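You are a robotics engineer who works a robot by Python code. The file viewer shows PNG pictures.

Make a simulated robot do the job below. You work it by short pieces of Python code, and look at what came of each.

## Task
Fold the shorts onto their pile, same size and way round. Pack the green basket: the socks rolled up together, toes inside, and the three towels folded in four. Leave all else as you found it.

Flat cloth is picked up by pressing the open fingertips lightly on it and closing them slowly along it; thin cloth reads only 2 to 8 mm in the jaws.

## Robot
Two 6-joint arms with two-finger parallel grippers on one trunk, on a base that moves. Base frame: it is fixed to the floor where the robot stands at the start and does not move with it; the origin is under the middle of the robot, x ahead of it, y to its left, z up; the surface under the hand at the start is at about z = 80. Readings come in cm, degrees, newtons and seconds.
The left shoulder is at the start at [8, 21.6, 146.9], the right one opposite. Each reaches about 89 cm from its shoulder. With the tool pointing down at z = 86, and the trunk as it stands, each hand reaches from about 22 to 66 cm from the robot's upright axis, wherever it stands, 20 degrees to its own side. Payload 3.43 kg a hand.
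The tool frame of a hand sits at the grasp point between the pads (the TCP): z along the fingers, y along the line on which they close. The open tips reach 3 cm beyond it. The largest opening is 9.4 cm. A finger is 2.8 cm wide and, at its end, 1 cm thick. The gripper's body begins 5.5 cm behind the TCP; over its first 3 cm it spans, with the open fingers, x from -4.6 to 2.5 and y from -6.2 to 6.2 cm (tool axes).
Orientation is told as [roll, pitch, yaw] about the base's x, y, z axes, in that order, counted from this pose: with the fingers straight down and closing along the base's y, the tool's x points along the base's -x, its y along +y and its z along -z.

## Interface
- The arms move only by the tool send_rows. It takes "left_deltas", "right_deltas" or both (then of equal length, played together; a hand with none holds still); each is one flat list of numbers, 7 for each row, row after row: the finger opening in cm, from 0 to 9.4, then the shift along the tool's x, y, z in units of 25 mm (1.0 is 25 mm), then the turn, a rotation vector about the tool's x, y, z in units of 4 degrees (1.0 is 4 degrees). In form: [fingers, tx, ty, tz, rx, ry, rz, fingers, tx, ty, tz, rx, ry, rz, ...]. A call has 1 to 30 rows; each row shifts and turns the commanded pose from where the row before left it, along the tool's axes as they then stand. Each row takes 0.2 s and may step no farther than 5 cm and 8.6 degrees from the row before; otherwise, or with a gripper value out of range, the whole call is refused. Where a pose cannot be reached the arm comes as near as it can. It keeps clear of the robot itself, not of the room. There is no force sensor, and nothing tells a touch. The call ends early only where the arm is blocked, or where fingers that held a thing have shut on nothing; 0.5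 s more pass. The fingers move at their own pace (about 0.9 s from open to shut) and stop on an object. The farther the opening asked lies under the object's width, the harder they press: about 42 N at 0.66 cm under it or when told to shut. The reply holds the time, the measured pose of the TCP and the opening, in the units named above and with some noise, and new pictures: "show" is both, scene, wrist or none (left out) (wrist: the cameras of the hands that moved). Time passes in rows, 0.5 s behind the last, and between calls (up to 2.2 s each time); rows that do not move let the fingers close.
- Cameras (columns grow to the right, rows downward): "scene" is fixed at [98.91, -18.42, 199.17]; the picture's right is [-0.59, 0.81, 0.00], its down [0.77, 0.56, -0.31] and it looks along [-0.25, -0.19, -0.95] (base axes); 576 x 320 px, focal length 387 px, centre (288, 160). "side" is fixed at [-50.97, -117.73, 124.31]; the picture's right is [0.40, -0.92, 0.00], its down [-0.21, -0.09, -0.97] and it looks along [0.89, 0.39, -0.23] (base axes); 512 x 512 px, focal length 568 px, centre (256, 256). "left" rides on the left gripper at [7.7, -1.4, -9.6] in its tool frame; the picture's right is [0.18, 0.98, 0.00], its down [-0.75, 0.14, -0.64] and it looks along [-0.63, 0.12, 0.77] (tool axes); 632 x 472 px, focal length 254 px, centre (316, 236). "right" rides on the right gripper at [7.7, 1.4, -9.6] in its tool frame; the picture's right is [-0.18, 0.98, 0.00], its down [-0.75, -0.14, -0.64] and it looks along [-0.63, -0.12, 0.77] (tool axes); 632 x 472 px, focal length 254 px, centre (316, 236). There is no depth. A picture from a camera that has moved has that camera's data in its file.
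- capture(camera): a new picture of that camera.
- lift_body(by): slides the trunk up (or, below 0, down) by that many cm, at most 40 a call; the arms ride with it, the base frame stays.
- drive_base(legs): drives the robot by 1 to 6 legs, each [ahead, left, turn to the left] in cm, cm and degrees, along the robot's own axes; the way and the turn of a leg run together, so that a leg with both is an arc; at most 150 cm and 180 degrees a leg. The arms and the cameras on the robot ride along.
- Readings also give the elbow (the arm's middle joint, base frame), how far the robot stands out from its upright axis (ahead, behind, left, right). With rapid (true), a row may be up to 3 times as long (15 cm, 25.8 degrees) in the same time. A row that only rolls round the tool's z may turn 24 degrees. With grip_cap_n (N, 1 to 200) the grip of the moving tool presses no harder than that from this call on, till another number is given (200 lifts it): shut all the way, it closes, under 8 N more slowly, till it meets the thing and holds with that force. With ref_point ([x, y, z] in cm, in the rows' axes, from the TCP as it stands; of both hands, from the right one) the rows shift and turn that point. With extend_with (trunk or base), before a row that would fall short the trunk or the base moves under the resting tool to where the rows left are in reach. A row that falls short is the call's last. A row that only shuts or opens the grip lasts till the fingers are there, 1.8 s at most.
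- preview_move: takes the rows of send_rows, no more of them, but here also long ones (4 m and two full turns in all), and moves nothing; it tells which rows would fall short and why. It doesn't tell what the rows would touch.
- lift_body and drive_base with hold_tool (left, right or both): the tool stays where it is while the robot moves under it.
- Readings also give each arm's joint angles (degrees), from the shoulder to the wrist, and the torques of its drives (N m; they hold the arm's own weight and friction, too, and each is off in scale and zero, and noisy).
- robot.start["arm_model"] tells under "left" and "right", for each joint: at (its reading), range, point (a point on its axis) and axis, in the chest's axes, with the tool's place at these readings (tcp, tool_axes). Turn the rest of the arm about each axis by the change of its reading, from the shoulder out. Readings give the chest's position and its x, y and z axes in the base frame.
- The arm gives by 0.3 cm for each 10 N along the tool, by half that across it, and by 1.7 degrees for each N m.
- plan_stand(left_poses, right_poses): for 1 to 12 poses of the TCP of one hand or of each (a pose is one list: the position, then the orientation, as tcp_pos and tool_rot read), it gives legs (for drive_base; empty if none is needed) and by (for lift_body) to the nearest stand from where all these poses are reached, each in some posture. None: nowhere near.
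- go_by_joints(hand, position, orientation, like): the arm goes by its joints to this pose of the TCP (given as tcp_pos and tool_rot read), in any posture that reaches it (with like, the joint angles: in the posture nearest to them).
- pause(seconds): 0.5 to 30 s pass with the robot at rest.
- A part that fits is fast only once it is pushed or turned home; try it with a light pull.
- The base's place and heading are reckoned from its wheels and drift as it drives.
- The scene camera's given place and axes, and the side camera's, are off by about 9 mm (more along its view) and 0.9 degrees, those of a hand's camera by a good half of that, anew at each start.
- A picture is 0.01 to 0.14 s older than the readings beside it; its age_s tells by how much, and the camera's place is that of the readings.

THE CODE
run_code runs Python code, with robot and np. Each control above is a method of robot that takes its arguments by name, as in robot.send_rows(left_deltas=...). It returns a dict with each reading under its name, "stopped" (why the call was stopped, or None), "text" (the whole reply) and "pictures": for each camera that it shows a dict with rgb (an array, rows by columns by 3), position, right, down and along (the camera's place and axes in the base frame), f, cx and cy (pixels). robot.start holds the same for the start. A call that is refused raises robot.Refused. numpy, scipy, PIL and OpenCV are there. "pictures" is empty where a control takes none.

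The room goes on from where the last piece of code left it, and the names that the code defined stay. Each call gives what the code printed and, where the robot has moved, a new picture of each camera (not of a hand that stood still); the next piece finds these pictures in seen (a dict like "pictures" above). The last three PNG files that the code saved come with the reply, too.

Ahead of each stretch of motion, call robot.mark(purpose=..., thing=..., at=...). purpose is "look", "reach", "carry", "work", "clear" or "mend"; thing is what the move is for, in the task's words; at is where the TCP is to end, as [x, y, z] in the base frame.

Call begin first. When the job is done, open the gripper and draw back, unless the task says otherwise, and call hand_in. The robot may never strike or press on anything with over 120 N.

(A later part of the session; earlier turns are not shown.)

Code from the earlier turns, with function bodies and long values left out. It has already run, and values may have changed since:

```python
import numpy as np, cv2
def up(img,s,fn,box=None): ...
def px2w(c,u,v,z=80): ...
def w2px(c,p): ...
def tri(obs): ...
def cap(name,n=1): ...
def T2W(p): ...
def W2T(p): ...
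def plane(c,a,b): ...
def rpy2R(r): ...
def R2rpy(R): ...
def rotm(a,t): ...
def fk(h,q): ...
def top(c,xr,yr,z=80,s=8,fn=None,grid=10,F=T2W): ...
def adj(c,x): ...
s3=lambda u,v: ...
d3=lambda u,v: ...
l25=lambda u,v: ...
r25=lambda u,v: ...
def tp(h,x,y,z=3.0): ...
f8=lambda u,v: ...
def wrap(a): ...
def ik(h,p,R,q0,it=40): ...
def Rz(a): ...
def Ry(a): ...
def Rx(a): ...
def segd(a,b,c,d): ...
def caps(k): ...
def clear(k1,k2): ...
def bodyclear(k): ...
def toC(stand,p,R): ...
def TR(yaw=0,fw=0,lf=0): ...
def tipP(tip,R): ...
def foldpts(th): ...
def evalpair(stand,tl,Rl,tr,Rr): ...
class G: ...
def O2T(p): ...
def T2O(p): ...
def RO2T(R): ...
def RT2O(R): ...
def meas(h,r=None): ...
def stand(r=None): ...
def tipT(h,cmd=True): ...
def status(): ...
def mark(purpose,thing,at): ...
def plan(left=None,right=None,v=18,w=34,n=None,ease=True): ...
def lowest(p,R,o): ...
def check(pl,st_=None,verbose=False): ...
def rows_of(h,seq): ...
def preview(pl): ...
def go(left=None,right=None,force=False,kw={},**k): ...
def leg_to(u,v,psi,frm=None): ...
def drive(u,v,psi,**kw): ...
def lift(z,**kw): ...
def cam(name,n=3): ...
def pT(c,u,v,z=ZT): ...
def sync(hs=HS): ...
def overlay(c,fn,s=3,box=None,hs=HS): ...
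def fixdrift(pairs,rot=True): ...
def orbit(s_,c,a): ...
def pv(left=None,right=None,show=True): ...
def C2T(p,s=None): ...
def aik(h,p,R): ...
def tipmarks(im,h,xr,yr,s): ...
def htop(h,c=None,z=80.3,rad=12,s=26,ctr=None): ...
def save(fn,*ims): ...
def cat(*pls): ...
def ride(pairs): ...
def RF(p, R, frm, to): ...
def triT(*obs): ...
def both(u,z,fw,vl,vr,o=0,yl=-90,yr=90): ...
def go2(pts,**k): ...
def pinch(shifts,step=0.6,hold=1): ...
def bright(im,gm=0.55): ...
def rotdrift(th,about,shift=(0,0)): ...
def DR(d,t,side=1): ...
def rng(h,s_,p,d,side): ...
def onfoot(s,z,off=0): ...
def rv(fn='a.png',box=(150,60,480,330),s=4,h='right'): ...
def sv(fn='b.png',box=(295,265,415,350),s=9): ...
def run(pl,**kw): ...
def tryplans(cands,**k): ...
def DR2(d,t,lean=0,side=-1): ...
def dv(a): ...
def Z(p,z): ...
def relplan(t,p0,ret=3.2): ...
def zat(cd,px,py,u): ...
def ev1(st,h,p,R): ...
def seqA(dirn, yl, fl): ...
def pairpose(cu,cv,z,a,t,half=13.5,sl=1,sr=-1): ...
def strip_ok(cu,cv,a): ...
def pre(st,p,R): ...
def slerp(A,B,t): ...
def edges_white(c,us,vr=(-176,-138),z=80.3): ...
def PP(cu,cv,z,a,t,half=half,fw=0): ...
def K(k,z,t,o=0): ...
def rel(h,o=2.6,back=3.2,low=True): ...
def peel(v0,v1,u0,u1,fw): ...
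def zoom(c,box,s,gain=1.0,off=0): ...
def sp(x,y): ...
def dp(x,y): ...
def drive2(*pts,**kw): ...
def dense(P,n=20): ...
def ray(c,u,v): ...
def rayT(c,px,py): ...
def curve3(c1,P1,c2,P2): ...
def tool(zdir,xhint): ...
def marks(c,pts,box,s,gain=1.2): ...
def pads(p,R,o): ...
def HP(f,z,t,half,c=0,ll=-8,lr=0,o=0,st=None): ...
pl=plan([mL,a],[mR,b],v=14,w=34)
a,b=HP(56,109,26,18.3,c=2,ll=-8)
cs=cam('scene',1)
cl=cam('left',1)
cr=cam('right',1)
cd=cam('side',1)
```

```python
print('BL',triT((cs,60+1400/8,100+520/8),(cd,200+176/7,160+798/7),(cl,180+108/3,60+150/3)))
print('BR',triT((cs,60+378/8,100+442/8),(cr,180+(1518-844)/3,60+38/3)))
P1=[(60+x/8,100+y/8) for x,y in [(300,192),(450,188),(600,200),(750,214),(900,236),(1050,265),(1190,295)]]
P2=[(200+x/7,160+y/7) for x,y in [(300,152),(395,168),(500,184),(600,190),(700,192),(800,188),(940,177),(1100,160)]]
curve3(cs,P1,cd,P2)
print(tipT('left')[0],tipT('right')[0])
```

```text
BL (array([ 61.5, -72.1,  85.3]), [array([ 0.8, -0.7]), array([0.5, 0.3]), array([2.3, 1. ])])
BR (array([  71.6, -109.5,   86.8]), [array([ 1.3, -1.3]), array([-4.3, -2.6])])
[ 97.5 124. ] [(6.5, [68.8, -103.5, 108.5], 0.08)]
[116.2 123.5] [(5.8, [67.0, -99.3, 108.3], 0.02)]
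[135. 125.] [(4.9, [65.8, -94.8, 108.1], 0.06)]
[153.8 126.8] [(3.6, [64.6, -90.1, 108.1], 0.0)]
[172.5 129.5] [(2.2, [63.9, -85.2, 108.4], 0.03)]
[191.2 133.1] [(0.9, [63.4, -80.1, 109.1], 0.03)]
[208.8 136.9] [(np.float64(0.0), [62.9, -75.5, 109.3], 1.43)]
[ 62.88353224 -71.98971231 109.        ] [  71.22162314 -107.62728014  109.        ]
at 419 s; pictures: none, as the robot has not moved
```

```python
def HQ(f,z,t,half=18.35,c=2,ll=-6,lr=0,dfr=0,dzr=0,o=0,st=None):
    a=HP(f,z,t,half,c,ll,lr,o,st)[0]; b=HP(f+dfr,z+dzr,t,half,c,ll,lr,o,st)[1]; return a,b
pts=[HQ(57,106.3,24,dzr=-1.2),HQ(60.5,103.6,20,dzr=-1.3),HQ(66,100,15,dzr=-1.3),HQ(70.5,95.5,13,dzr=-1.3,dfr=-0.3),HQ(71,93,16,dzr=-1.3)]
pl=plan([p[0] for p in pts],[p[1] for p in pts],v=11); check(pl,verbose=True)
for p in [HQ(66,91,28),HQ(61,87.5,40),HQ(58.5,83,50),HQ(53,86,50)]:
    print(np.round(evalpair(stand(),p[0][0],p[0][1],p[1][0],p[1][1])[:4],1))
```

```text
0 [ 4.3  4.8 23.8 11.5 11.3 27.8 29.2] [  -6.   16.    0.  120.  -10. -111.  -91.] [  -8.   16.    0.  120.   -4. -110.  -84.]
1 [ 5.5  7.  24.1 11.5 11.  26.2 29. ] [  -6.   16.    0.  119.   -9. -109.  -91.] [  -8.   15.    0.  118.   -3. -108.  -84.]
2 [ 7.1  9.2 24.5 11.7 11.1 24.5 29.1] [  -5.   16.    0.  116.   -8. -108.  -90.] [  -7.   15.    0.  114.   -3. -106.  -84.]
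3 [ 8.4 10.6 24.6 12.5 11.9 23.2 29.5] [  -5.   18.    0.  111.   -7. -107.  -90.] [  -7.   17.    0.  109.   -3. -104.  -84.]
4 [ 9.9 12.  24.4 13.6 13.  22.1 30.3] [  -5.   21.    0.  104.   -7. -105.  -90.] [  -7.   20.    0.  103.   -2. -103.  -84.]
5 [11.4 13.6 24.4 14.7 14.1 21.  31. ] [  -4.   23.    0.   99.   -7. -104.  -89.] [  -6.   23.    0.   97.   -2. -101.  -84.]
6 [13.2 15.4 24.4 15.9 15.4 20.  32. ] [  -4.   26.    0.   92.   -7. -102.  -89.] [  -6.   26.    0.   91.   -2. -100.  -84.]
7 [15.5 17.7 24.4 17.  16.6 19.  33. ] [  -4.   29.    0.   86.   -7. -100.  -89.] [ -6.  29.   0.  84.  -2. -97. -85.]
8 [18.5 20.6 24.3 18.1 17.7 17.8 34. ] [ -4.  32.   0.  79.  -7. -97. -89.] [ -6.  31.   0.  78.  -1. -94. -85.]
9 [22.1 24.1 24.3 19.4 18.9 16.4 35.1] [ -4.  35.   0.  72.  -7. -93. -88.] [ -5.  34.   0.  70.  -1. -91. -85.]
10 [26.2 28.1 24.3 20.5 19.9 15.  36.2] [ -4.  37.   0.  64.  -7. -89. -88.] [ -5.  37.   0.  63.  -1. -87. -85.]
11 [27.9 25.9 24.3 21.  20.6 13.3 36.9] [ -4.  38.   0.  59.  -7. -85. -87.] [ -5.  38.   0.  57.  -1. -82. -85.]
12 [27.  24.2 24.3 20.6 20.3 12.  36.5] [ -4.  37.   0.  58.  -7. -81. -87.] [ -5.  38.   0.  56.  -1. -78. -85.]
13 [26.9 23.7 24.4 20.3 20.2 11.4 36.3] [ -4.  37.   0.  58.  -7. -80. -87.] [ -5.  37.   0.  55.  -1. -77. -85.]
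rows 14 min [margL margR arms bodyL bodyR tip elbow] [ 4.3  4.8 23.8 11.5 11.  11.4 29. ] at [ 0  0  0  0  1 13  1] max dq 8.0
[42.9 43.1 24.5 12.7]
[54.1 50.8 24.8  7.1]
[55.7 51.4 25.1  5. ]
[48.4 48.7 25.1  2.6]
at 419 s; pictures: none, as the robot has not moved
```

```python
mark('work','red towel',(pts[-1][0][0]+pts[-1][1][0])/2)
run(pl); status()
cs=cam('scene',3); cl=cam('left',2); cr=cam('right',2); cd=cam('side',2)
save('a.png',bright(zoom(cl,(0,0,460,340),2)),bright(zoom(cr,(172,0,632,340),2)))
save('b.png',zoom(cs,(40,90,280,260),4),zoom(cd,(180,160,420,330),4))
```

```text
t 422.2 stopped None stand [  13.  -104.5   13.2  143. ]
  left tip [ 77.37 -68.51  93.21] err [-0.1  -0.    0.21] rpy [ 16.2   6.1 -76.8] open 0.35 q [-3.6, 36.4, 0.0, 59.5, -6.9, -80.1, -87.0] tq [-0.4, 20.57, -0.74, 8.08, -0.06, 0.29, 0.15]
  right tip [  85.91 -104.12   91.76] err [0.07 0.12 0.06] rpy [-16.1  -0.2 102.8] open 0.4 q [-5.3, 37.3, 0.0, 55.6, -1.4, -76.8, -84.2] tq [0.92, 15.18, -0.13, 5.6, 0.01, 0.45, -0.02]
at 422 s; pictures: scene, right, left, side, a.png, b.png
```

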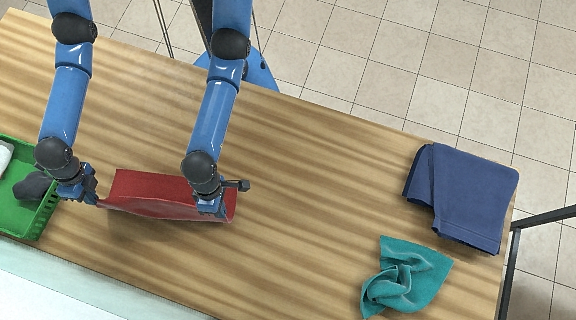

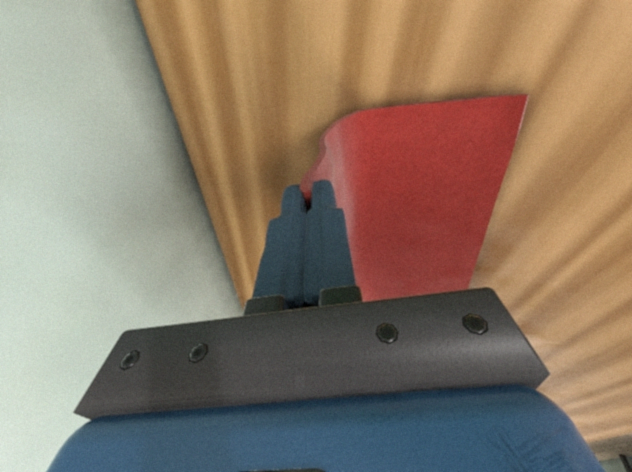

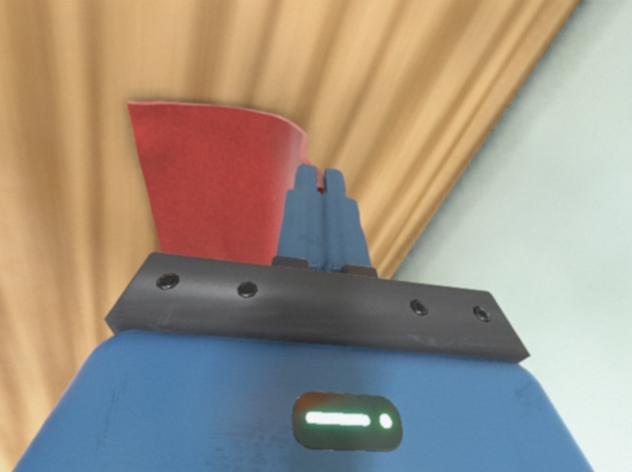

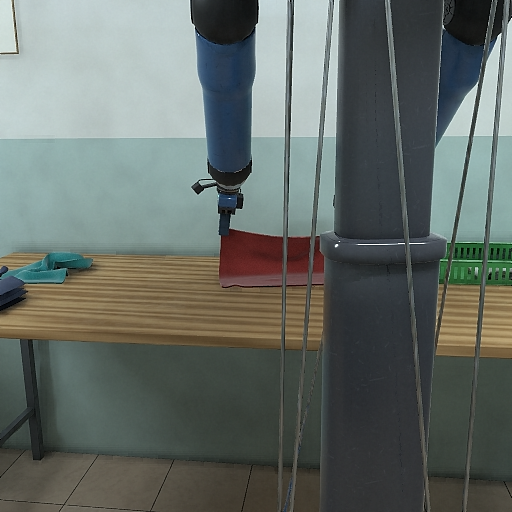

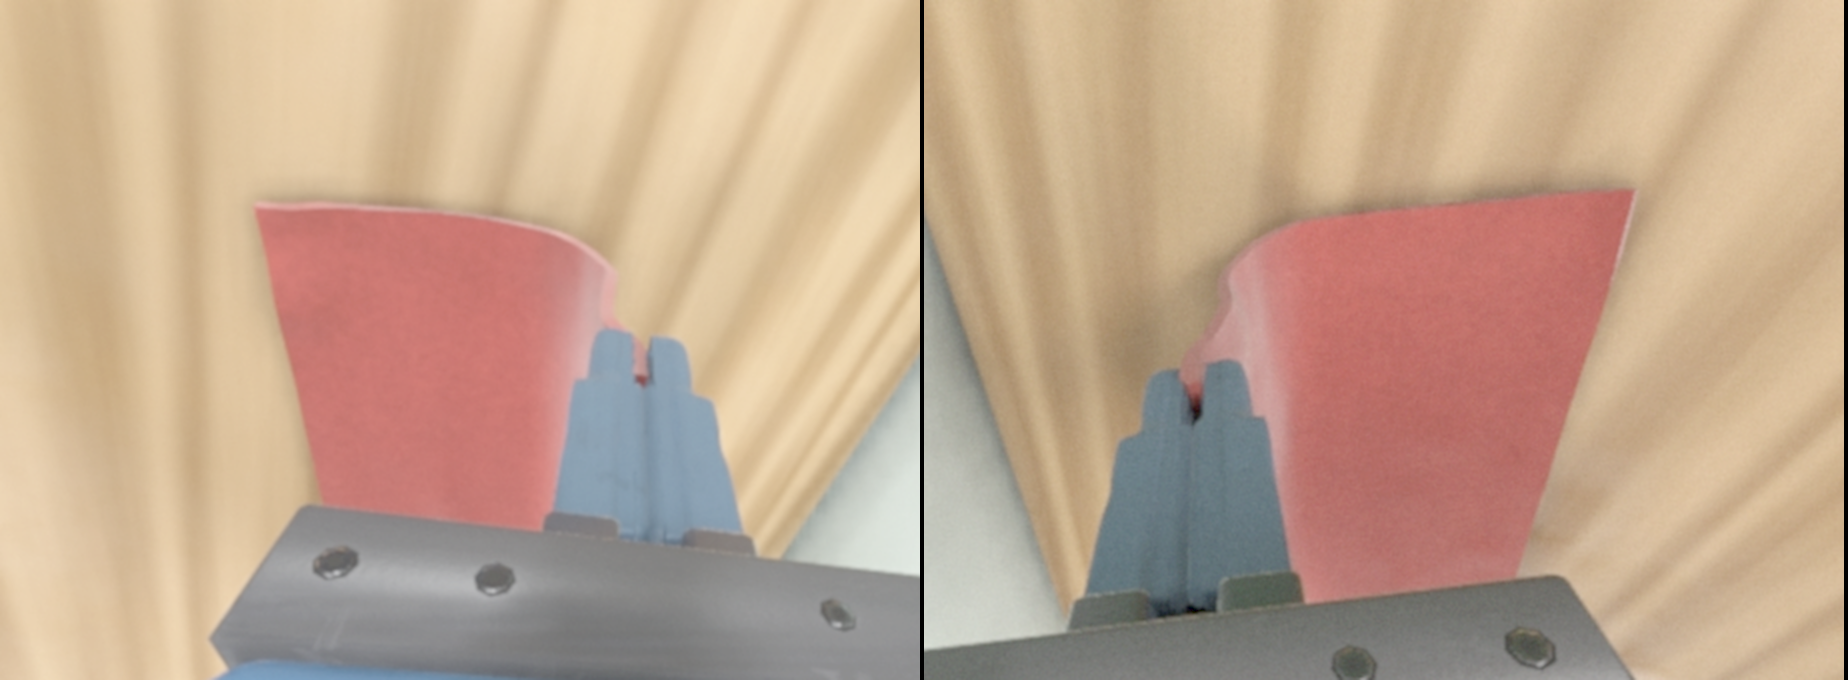

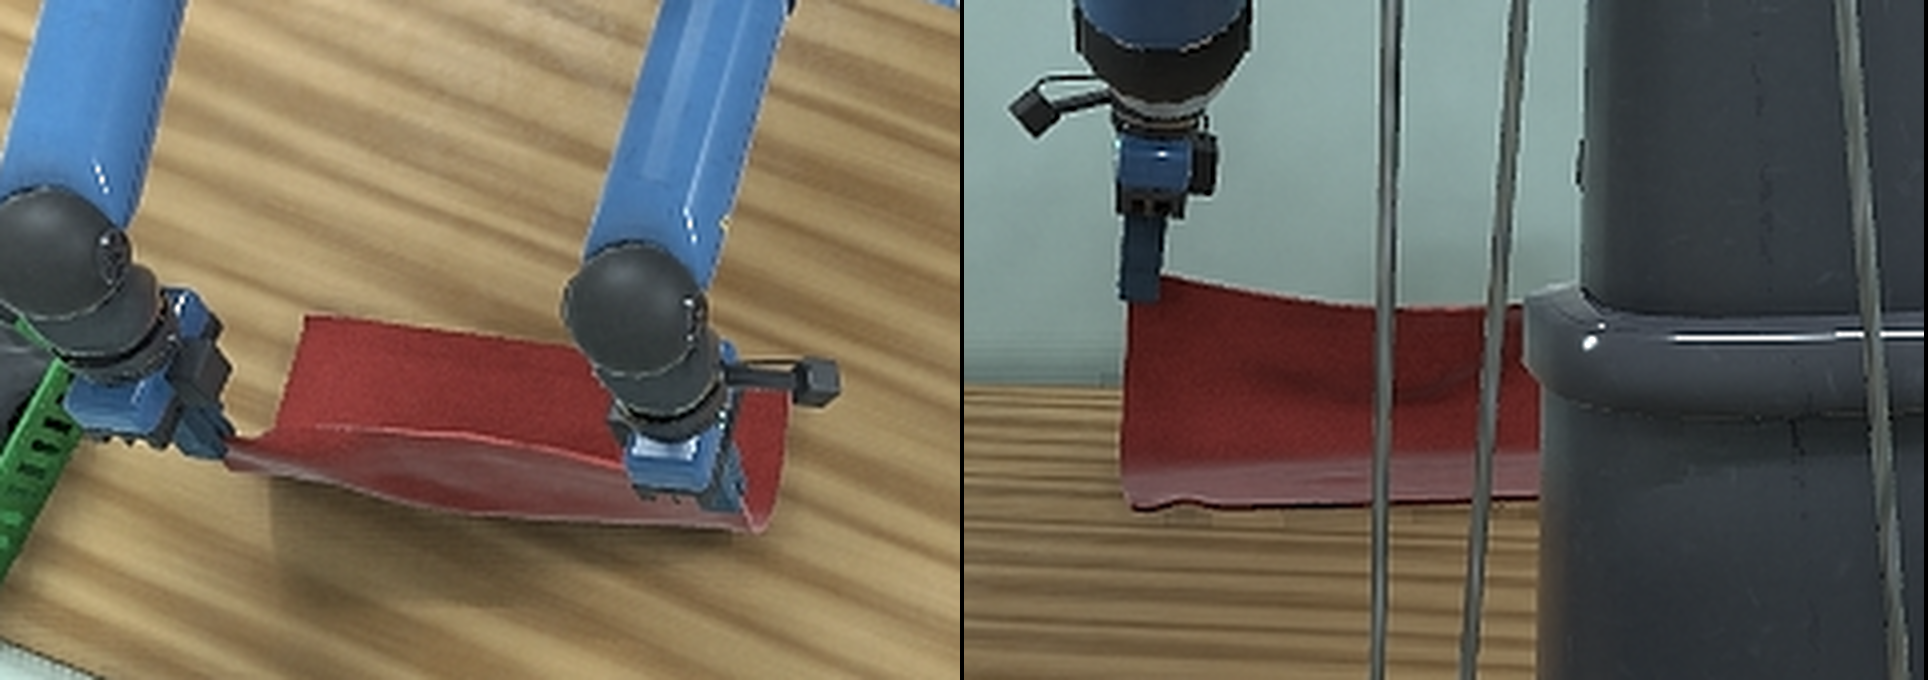

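```python
def FL(p,st=None):
    s=st or stand(); a=np.radians(s[2]); d=np.array(p[:2])-s[:2]
    return np.round([d[0]*np.cos(a)+d[1]*np.sin(a),-d[0]*np.sin(a)+d[1]*np.cos(a)],1)
NL=pT(cl,256/2,204/2,80.4); NR=pT(cr,172+(1635-924)/2,190/2,80.4)
print(NL,NR,FL(NL),FL(NR),np.linalg.norm(NL-NR))
print('scene NR',pT(cs,40+306/4,90+317/4,80.4),'left edge',pT(cs,40+788/4,90+400/4,80.4), FL(pT(cs,40+788/4,90+400/4,80.4)))
print('left side pts',[FL(pT(cl,x/2,y/2,80.4)) for x,y in [(330,203),(420,208),(500,217)]])
print('right side pts',[FL(pT(cr,172+(x-924)/2,y/2,80.4)) for x,y in [(1550,196),(1450,206),(1340,218)]])
print(FL(tipT('left')[0]),FL(tipT('right')[0]))
save('a.png',zoom(cs,(80,180,130,225),16,1.3),zoom(cd,(205,215,255,260),16,1.5))
save('b.png',bright(zoom(cr,(260,130,360,230),8)),bright(zoom(cl,(270,120,370,220),8)))
```

```text
[ 65.50644531 -70.11386119  80.4       ] [  73.89338823 -107.969851     80.4       ] [59.  21.5] [ 58.5 -17.2] 38.77391875656371
scene NR [  74.30750663 -108.4366894    80.4       ] left edge [ 67.96542422 -69.7886593   80.4       ] [61.4 21.3]
left side pts [array([61.6, 21.9]), array([65. , 22.1]), array([68.3, 22.1])]
right side pts [array([ 61.1, -17.4]), array([ 64.3, -17.5]), array([ 68.4, -17.6])]
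[71.  20.4] [ 71.  -16.3]
at 422 s; pictures: a.png, b.png
```

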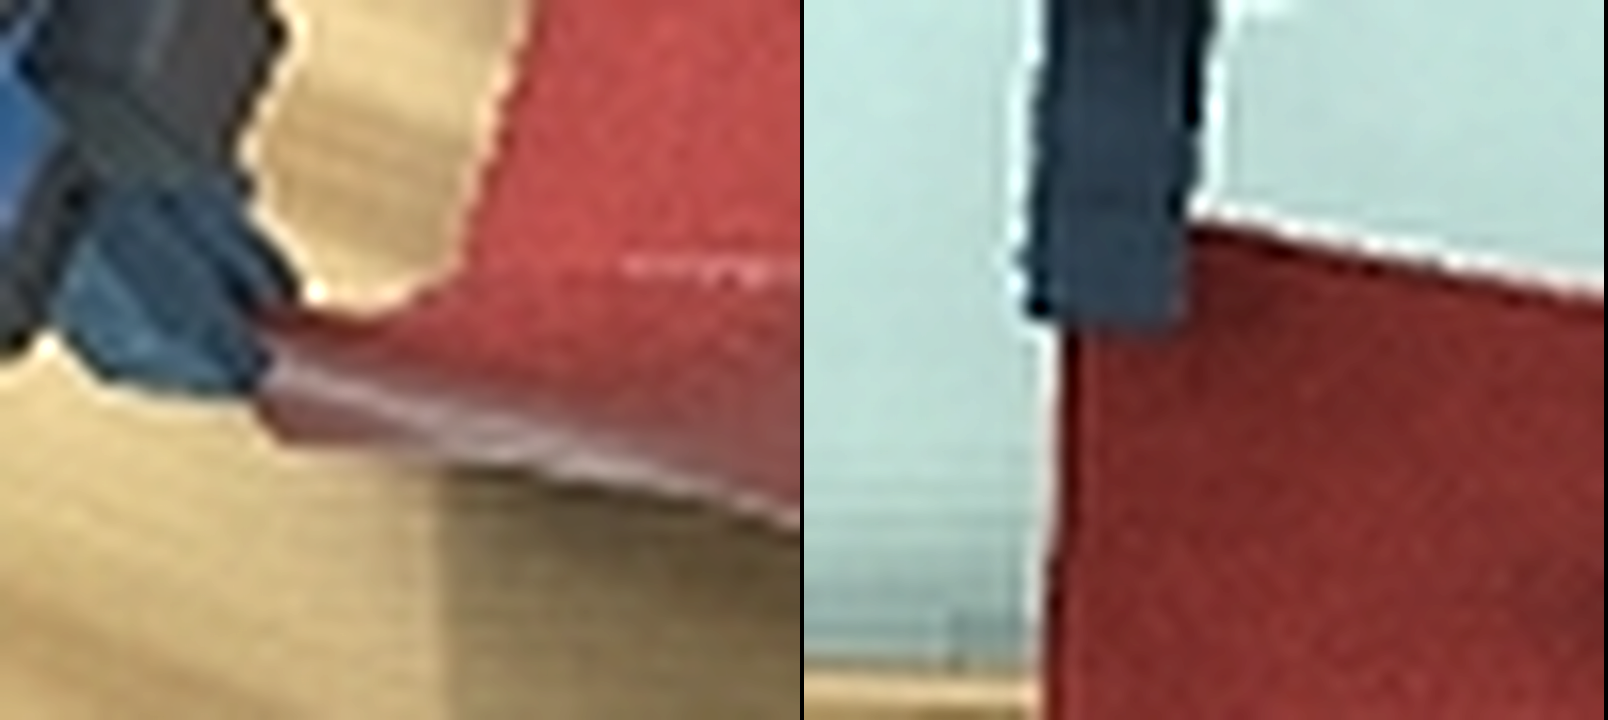

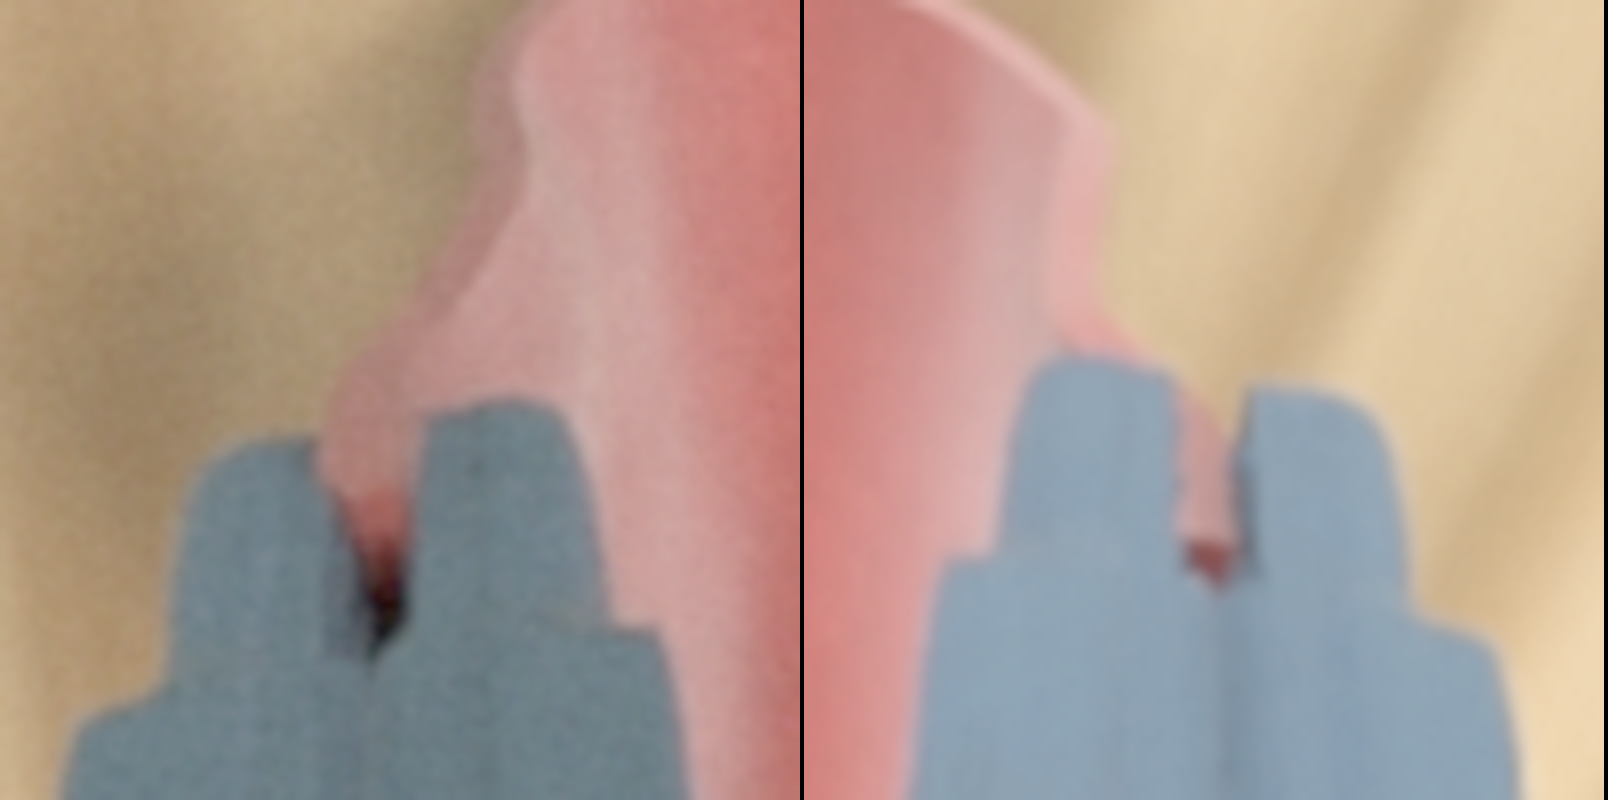

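```python
pts=[HQ(67.8,91.4,25,dzr=-1.0),HQ(64,87.8,37,dzr=-0.6,c=2.1),HQ(61.7,84.2,46,dzr=-0.2,c=2.15,half=18.45),HQ(61.0,82.3,50,dfr=0.1,c=2.15,half=18.45,ll=-3)]
mark('work','red towel',(pts[-1][0][0]+pts[-1][1][0])/2)
go2(pts,v=11,w=24); status()
cs=cam('scene',3); cl=cam('left',2); cr=cam('right',2); cd=cam('side',2)
save('a.png',bright(zoom(cl,(150,40,480,300),2.8)),bright(zoom(cr,(150,40,480,300),2.8)))
save('b.png',zoom(cs,(40,90,280,260),4),zoom(cd,(180,200,420,330),4))
```

```text
rows 10 min [margL margR arms bodyL bodyR tip elbow] [31.6 28.5 24.4  6.5  6.4  1.5 26.9] at [0 0 0 9 9 9 9] max dq 8.0
t 424.9 stopped None stand [  13.  -104.5   13.2  143. ]
  left tip [ 67.53 -70.64  82.47] err [-0.16 -0.08  0.17] rpy [ 49.9   2.8 -76.9] open 0.35 q [-2.8, 0.9, 0.0, 78.9, -7.9, -30.1, -83.5] tq [-1.64, 11.38, -1.39, 8.38, -0.1, 0.78, 0.13]
  right tip [  76.2  -106.29   82.41] err [0.01 0.18 0.11] rpy [-50.   -0.3 103.1] open 0.41 q [-8.7, 2.1, 0.0, 77.4, -13.0, -30.5, -72.9] tq [0.14, 7.44, -0.28, 6.39, -0.22, 1.57, 0.0]
at 425 s; pictures: scene, right, left, side, a.png, b.png
```

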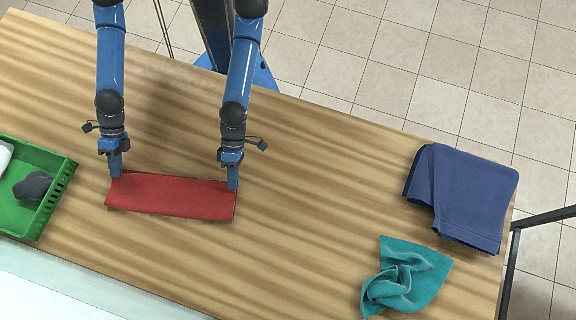

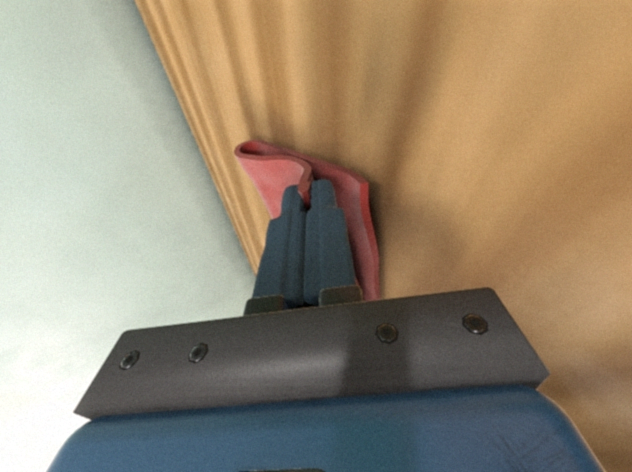

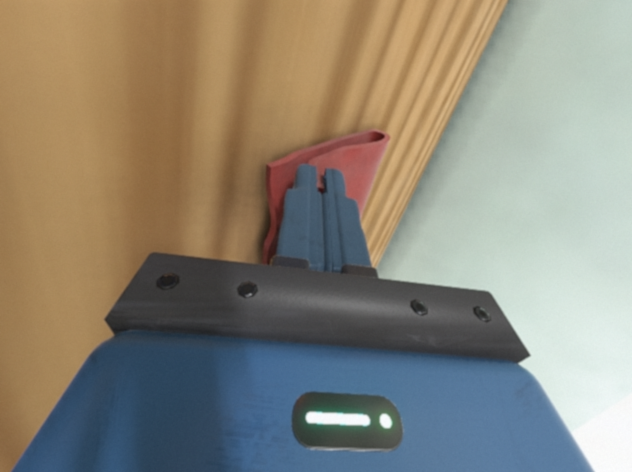

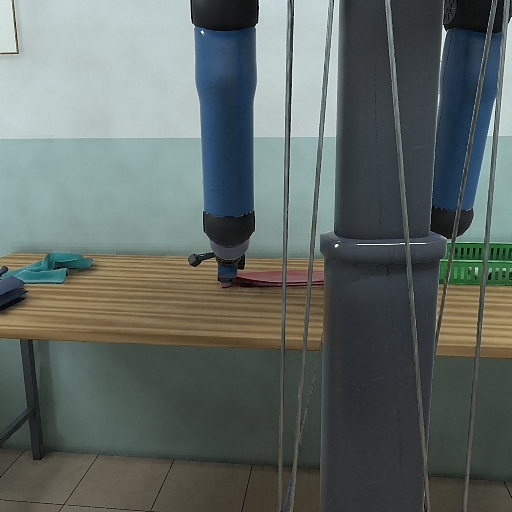

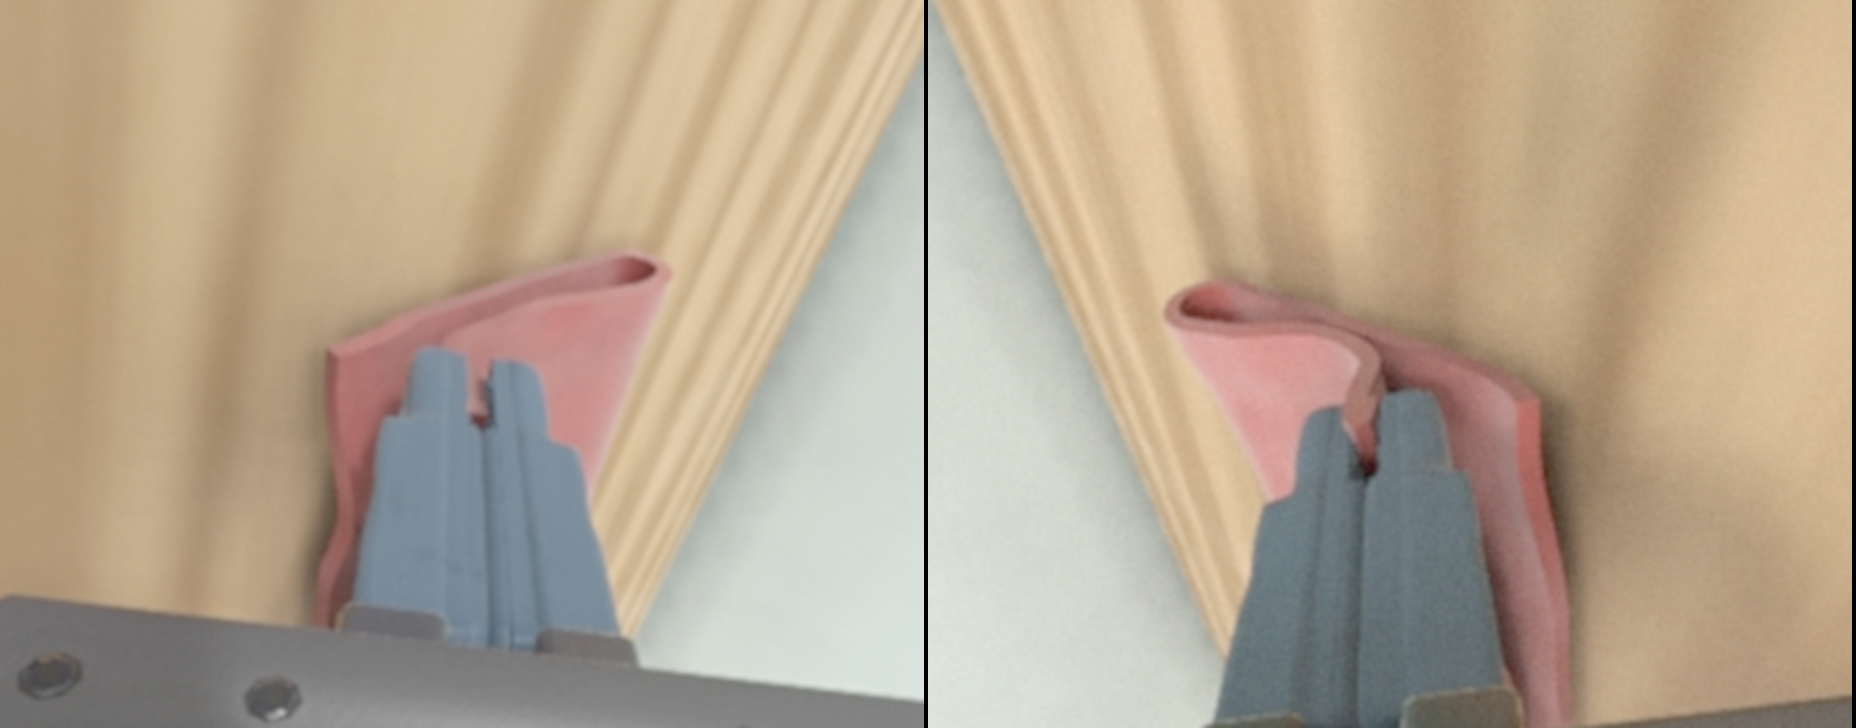

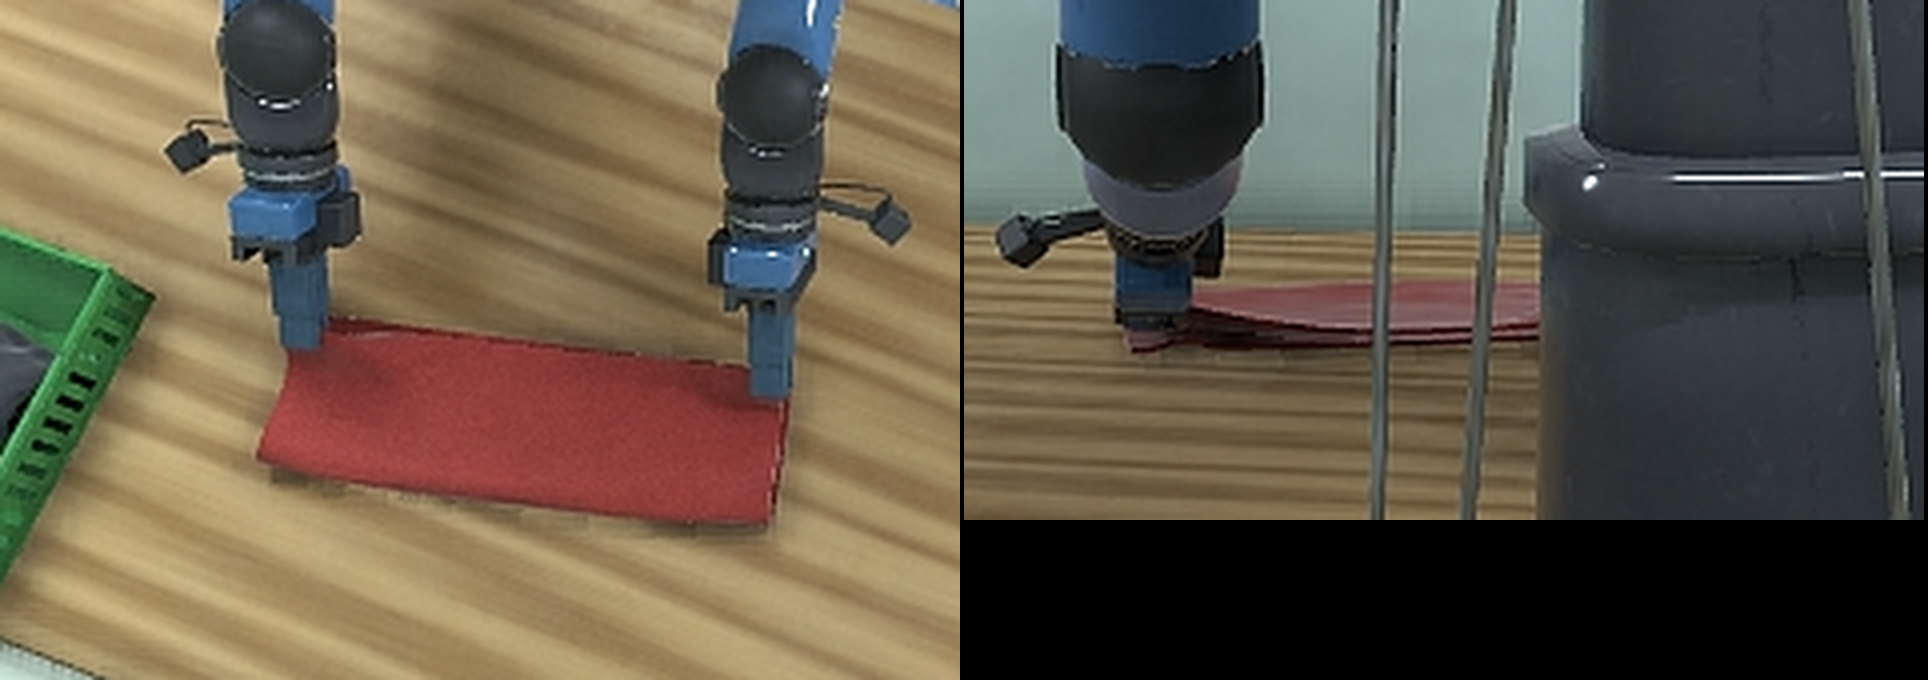

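```python
def RF(f,l,z,st=None):
    s=st or stand(); a=np.radians(s[2]); return np.array([s[0]+f*np.cos(a)-l*np.sin(a),s[1]+f*np.sin(a)+l*np.cos(a),z])
s0=stand(); C=RF(65.3,3.5,80.3); print(C)
for zc in (143,137,133,131,129):
    print(zc,[np.round(ev1((*s0[:3],zc),'right',C+[0,0,dz],TR(13.2,fw))[:2],1) for fw,dz in [(0,0),(4,0),(0,14),(4,16),(4,26)]])
path=[(-141.8,107,12),(-141.4,103.5,17),(-143,101,24),(-146,98.8,25),(-149.5,95.4,27),(-153,91.5,31),(-155.8,87.7,34),(-159.2,84.6,38),(-162,88,38)]
for st in [(14,-136,25,141),(14,-136,25,137),(14,-135,30,139),(13.5,-135,30,137),(13.5,-135,35,139),(13.5,-135,13.2,135)]:
  for fw in (4,8):
    r=[ev1(st,'right',(86.3,v,z),TR(0,fw,lf)) for v,z,lf in path]
    print(st,fw,np.round([x[0] for x in r],0),round(min(x[1] for x in r),1))
```

```text
[ 75.76630022 -86.22924494  80.3       ]
143 [array([-27.2,  21.7]), array([-21.8,  21.2]), array([ 4.7, 22.2]), array([14.3, 20. ]), array([ 8.5, 20.8])]
137 [array([-12.2,  23.2]), array([-6.6, 22.8]), array([14.7, 21.5]), array([14.3, 20.2]), array([ 0.9, 22.1])]
133 [array([-3.3, 24.3]), array([ 2.5, 21.6]), array([10.9, 21.8]), array([ 8.5, 20.8]), array([-3.5, 23.2])]
131 [array([ 0.9, 23.6]), array([ 6.7, 20.6]), array([ 8. , 22.1]), array([ 5.8, 21.1]), array([-5.5, 23.9])]
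129 [array([ 4.7, 22.2]), array([10.7, 20.2]), array([ 5.3, 22.4]), array([ 3.3, 21.6]), array([-7.4, 24.5])]
(14, -136, 25, 141) 4 [-2.  3.  8. 10. 14. 19. 11. -7. -2.] 23.4
(14, -136, 25, 141) 8 [-0.  6. 10. 12. 16. 21. 17. -1.  3.] 22.2
(14, -136, 25, 137) 4 [-7. -2.  2.  4.  8. 13. 19.  4.  7.] 24.1
(14, -136, 25, 137) 8 [-5.  0.  5.  7. 10. 15. 20.  9. 13.] 22.9
(14, -135, 30, 139) 4 [-7. -2.  3.  5.  9. 14. 18. -0.  3.] 23.5
(14, -135, 30, 139) 8 [-5.  1.  5.  7. 11. 16. 21.  5.  9.] 22.3
(13.5, -135, 30, 137) 4 [-9. -4.  1.  3.  6. 12. 17.  3.  6.] 24.2
(13.5, -135, 30, 137) 8 [-7. -2.  3.  5.  9. 14. 19.  9. 11.] 23.0
(13.5, -135, 35, 139) 4 [-9. -3.  1.  3.  7. 13. 18. -0.  3.] 23.4
(13.5, -135, 35, 139) 8 [-7. -1.  4.  6. 10. 15. 20.  5.  8.] 22.2
(13.5, -135, 13.2, 135) 4 [-3.  2.  6.  8. 12. 17.  9. -6. -2.] 26.1
(13.5, -135, 13.2, 135) 8 [-1.  4.  8. 10. 14. 19. 16.  0.  4.] 24.9
at 425 s; pictures: none, as the robot has not moved
```

```python
path=[(-139.5,105,17),(-141.4,103.3,21),(-143,101.3,25),(-146,99.3,26),(-149.5,96,27),(-153,92,31),(-155.8,88.2,34),(-159.2,84.8,37),(-162,88,37)]
for zc in (135,137,139):
  print('pinch',zc,[np.round(ev1((*s0[:3],zc),'right',C+[0,0,dz],TR(13.2,fw))[0],1) for fw,dz in [(6,0),(8,0),(10,0),(8,26),(11,26)]])
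  for st in [(14,-136,18,zc),(14,-136,24,zc),(13.5,-135,22,zc)]:
    r=[ev1(st,'right',(86.3,v,z),TR(0,fw,lf)) for (v,z,lf),fw in zip(path,np.linspace(11,8,9))]
    print('  ',st,np.round([x[0] for x in r],0),round(min(x[1] for x in r),1))
for p,R in [(RF(48,27,104),DR2(13.2,35,0,1)),(RF(52,27,100),DR2(13.2,35,0,1)),(RF(54,25,98),DR2(13.2,38,0,1))]:
    print(np.round(ev1(s0,'left',p,R)[:2],1))
```

```text
pinch 135 [np.float64(0.8), np.float64(3.4), np.float64(5.9), np.float64(-0.5), np.float64(0.5)]
   (14, -136, 18, 135) [ 2.  4.  7.  8. 11. 16. 20. 11. 13.] 23.6
   (14, -136, 24, 135) [-1.  1.  4.  5.  8. 13. 17. 16. 17.] 23.1
   (13.5, -135, 22, 135) [-0.  2.  5.  6.  9. 14. 19. 11. 13.] 23.8
pinch 137 [np.float64(-3.9), np.float64(-1.4), np.float64(1.1), np.float64(1.8), np.float64(2.8)]
   (14, -136, 18, 137) [ 4.  6.  9. 10. 14. 18. 22.  6.  9.] 23.2
   (14, -136, 24, 137) [ 1.  4.  6.  8. 11. 16. 20. 11. 14.] 22.7
   (13.5, -135, 22, 137) [ 2.  5.  7.  9. 12. 17. 22.  6.  8.] 23.4
pinch 139 [np.float64(-8.8), np.float64(-6.3), np.float64(-4.0), np.float64(4.2), np.float64(5.2)]
   (14, -136, 18, 139) [ 7.  9. 12. 13. 16. 21. 18.  1.  4.] 22.7
   (14, -136, 24, 139) [ 4.  6.  9. 10. 14. 18. 23.  6.  9.] 22.3
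   (13.5, -135, 22, 139) [ 5.  7. 10. 11. 15. 20. 18.  1.  4.] 22.9
[12.9  4.1]
[23.9  5.2]
[28.7  5. ]
at 425 s; pictures: none, as the robot has not moved
```

```python
rl=rel('left',o=2.6,back=3.4); rr=rel('right',o=2.6,back=3.6)
Lw=rl+[(RF(56,24,92),DR2(13.2,44,0,1),3.5),(RF(54,27,101),DR2(13.2,38,0,1),4.5)]
Rw=rr+[(RF(59,-10,92),slerp(rr[1][1],TR(13.2,5),0.35),4.5),(RF(65.3,3.5,96),TR(13.2,5),7)]
mark('clear','red towel',Rw[-1][0])
pl=plan(Lw,Rw,v=14,w=38); m=check(pl)
if min(m[:2])>0.5 and m[2]>2: run(pl)
status()
cs=cam('scene',3); cr=cam('right',2); cd=cam('side',2)
save('a.png',bright(zoom(cr,(0,0,632,400),2.4)))
save('b.png',zoom(cs,(70,140,270,250),7))
```

```text
rows 20 min [margL margR arms bodyL bodyR tip elbow] [25.2 15.2 15.6  4.   4.8  1.  26.6] at [19 19 16  6  4  1  9] max dq 10.0
t 429.5 stopped None stand [  12.9 -104.5   13.2  143. ]
  left tip [ 59.23 -65.92 101.17] err [-0.18  0.01  0.17] rpy [ 38.1  -0.4 -76.7] open 4.46 q [10.1, -1.7, 0.0, 122.3, 6.4, -83.1, -98.4] tq [-0.38, 9.94, -0.69, 7.77, 0.14, 0.7, 0.13]
  right tip [ 75.82 -86.1   96.17] err [0.05 0.13 0.17] rpy [-0.8 -4.9 12.9] open 7.1 q [-24.7, 47.1, 0.0, 46.9, -2.8, -89.9, 24.9] tq [0.28, 16.58, -0.14, 5.43, -0.01, 0.21, 0.01]
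at 429 s; pictures: scene, right, left, side, a.png, b.png
```

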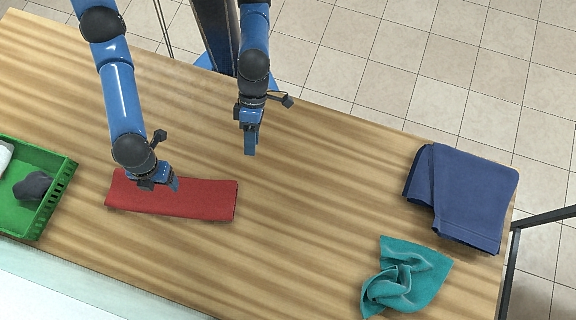

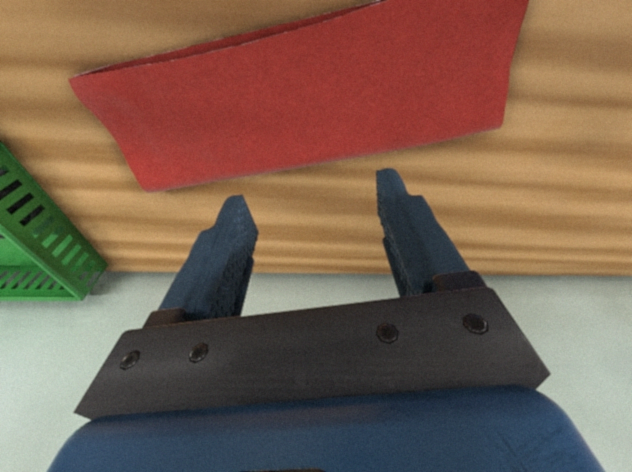

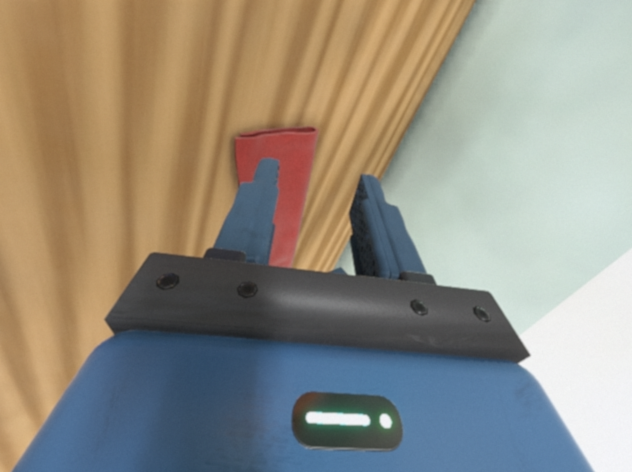

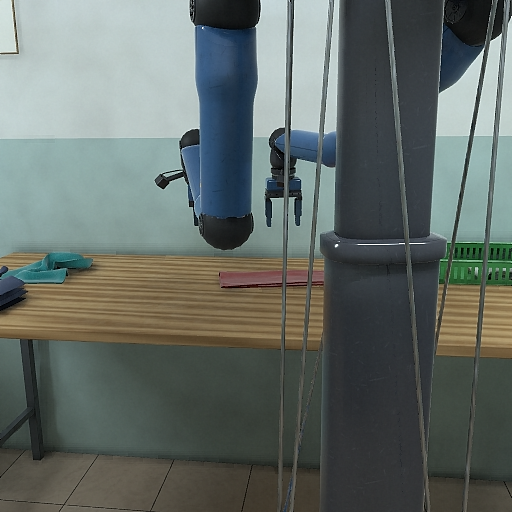

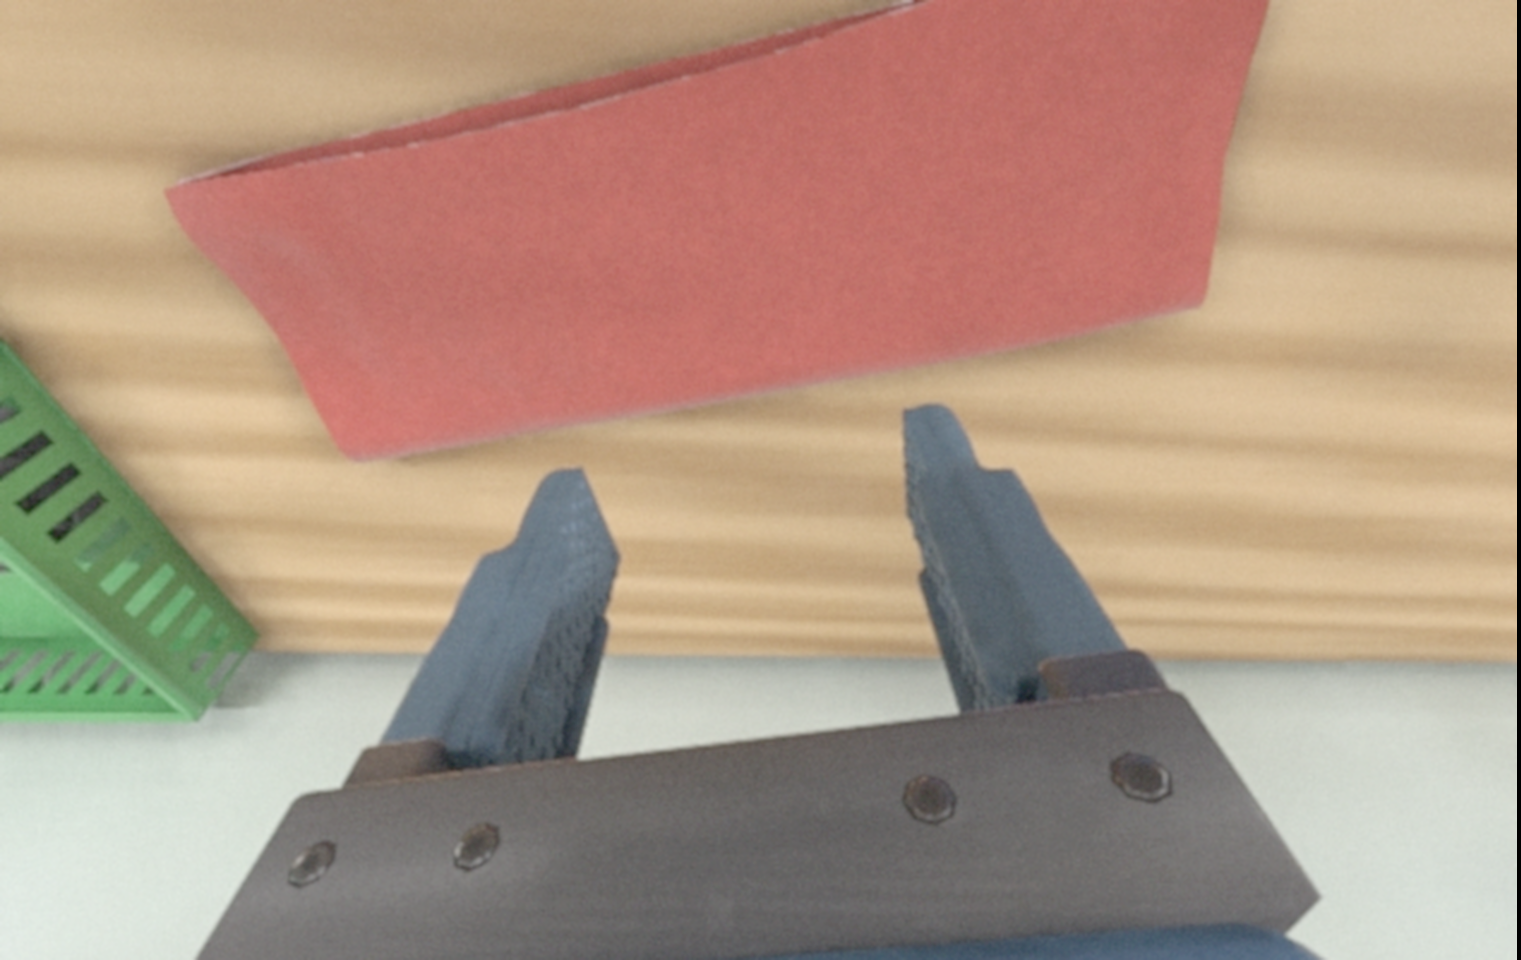

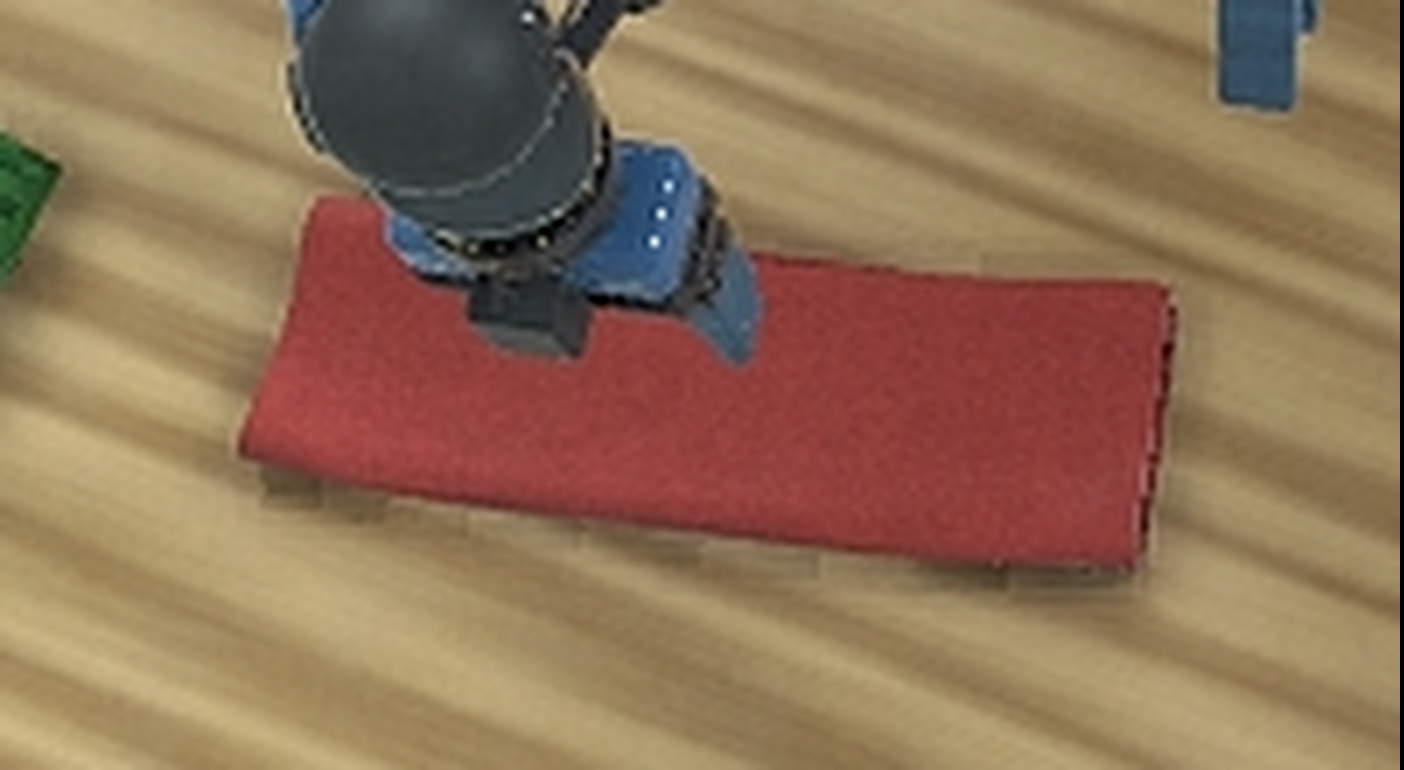

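```python
S=[pT(cs,70+x/7,140+y/7,z) for x,y,z in [(315,198,80.8),(240,452,81.6),(1140,565,81.2),(1174,288,80.6)]]
print([FL(p) for p in S])
H=[pT(cr,x/2.4,y/2.4,z) for x,y,z in [(166,190,80.9),(275,330,81),(350,458,81.6),(1203,305,81.5),(1225,160,80.8),(1268,5,80.8),(600,80,80.4),(600,103,80.7),(780,385,81.4)]]
print([FL(p) for p in H])
print('basket rim corner',pT(cr,200/2.4,718/2.4,86.7),'bottom far',pT(cr,258/2.4,637/2.4,80))
```

```text
[array([ 58.7, -18.2]), array([ 70.6, -18.2]), array([71.3, 21.5]), array([58.7, 21.1])]
[array([ 58.6, -17.7]), array([ 64.1, -17.5]), array([ 70.5, -18.2]), array([70.7, 22.1]), array([65.4, 21.6]), array([61.1, 21.6]), array([58.7, -0.4]), array([59.3, -0.6]), array([70.9,  3.9])]
basket rim corner [ 102.43619372 -120.3554743    86.7       ] bottom far [ 102.66381531 -120.65100778   80.        ]
at 429 s; pictures: none, as the robot has not moved
```

```python
C=RF(64.9,3.15,80.33); Rp=TR(13.2,5)
mark('reach','red towel',C)
lift(132.5)
go(right=[(C+[0,0,2],Rp,7),(C,Rp,7)],v=8); status()
cr=cam('right',2); save('a.png',bright(zoom(cr,(60,40,600,330),2.8)))
```

```text
t 431.3 stopped None stand [  12.9 -104.5   13.2  132.5]
  left tip [ 59.26 -65.89  90.7 ] err [0. 0. 0.] rpy [ 38.1  -0.4 -76.7] open 4.46 q [10.1, -1.6, 0.0, 122.3, 6.4, -83.1, -98.4] tq [-0.92, 9.26, -0.81, 7.53, 0.18, 0.87, 0.08]
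  right tip [ 75.81 -86.08  85.72] err [0. 0. 0.] rpy [-0.8 -4.9 13. ] open 7.1 q [-24.7, 47.0, 0.0, 47.1, -2.8, -90.0, 24.9] tq [0.3, 16.47, -0.25, 5.3, -0.04, 0.23, 0.02]
rows 6 min [margL margR arms bodyL bodyR tip elbow] [24.8  7.3 15.9  5.9 19.3  0.1 16.2] at [0 5 4 0 2 5 0] max dq 4.0
t 433.3 stopped None stand [  12.8 -104.6   13.2  132.5]
  left tip [ 59.15 -65.93  90.7 ] err [-0.11 -0.03  0.  ] rpy [ 38.1  -0.4 -76.7] open 4.46 q [10.1, -1.6, 0.0, 122.2, 6.4, -83.0, -98.4] tq [-0.83, 9.89, -0.89, 7.29, 0.06, 0.65, 0.16]
  right tip [ 75.46 -86.58  80.72] err [0.04 0.09 0.39] rpy [-1.  -4.9 13.5] open 6.69 q [-24.6, 47.7, 0.0, 36.6, -2.9, -80.3, 24.7] tq [0.17, 12.24, -0.2, 2.64, -0.09, 0.06, -0.02]
at 433 s; pictures: scene, right, left, side, a.png
```

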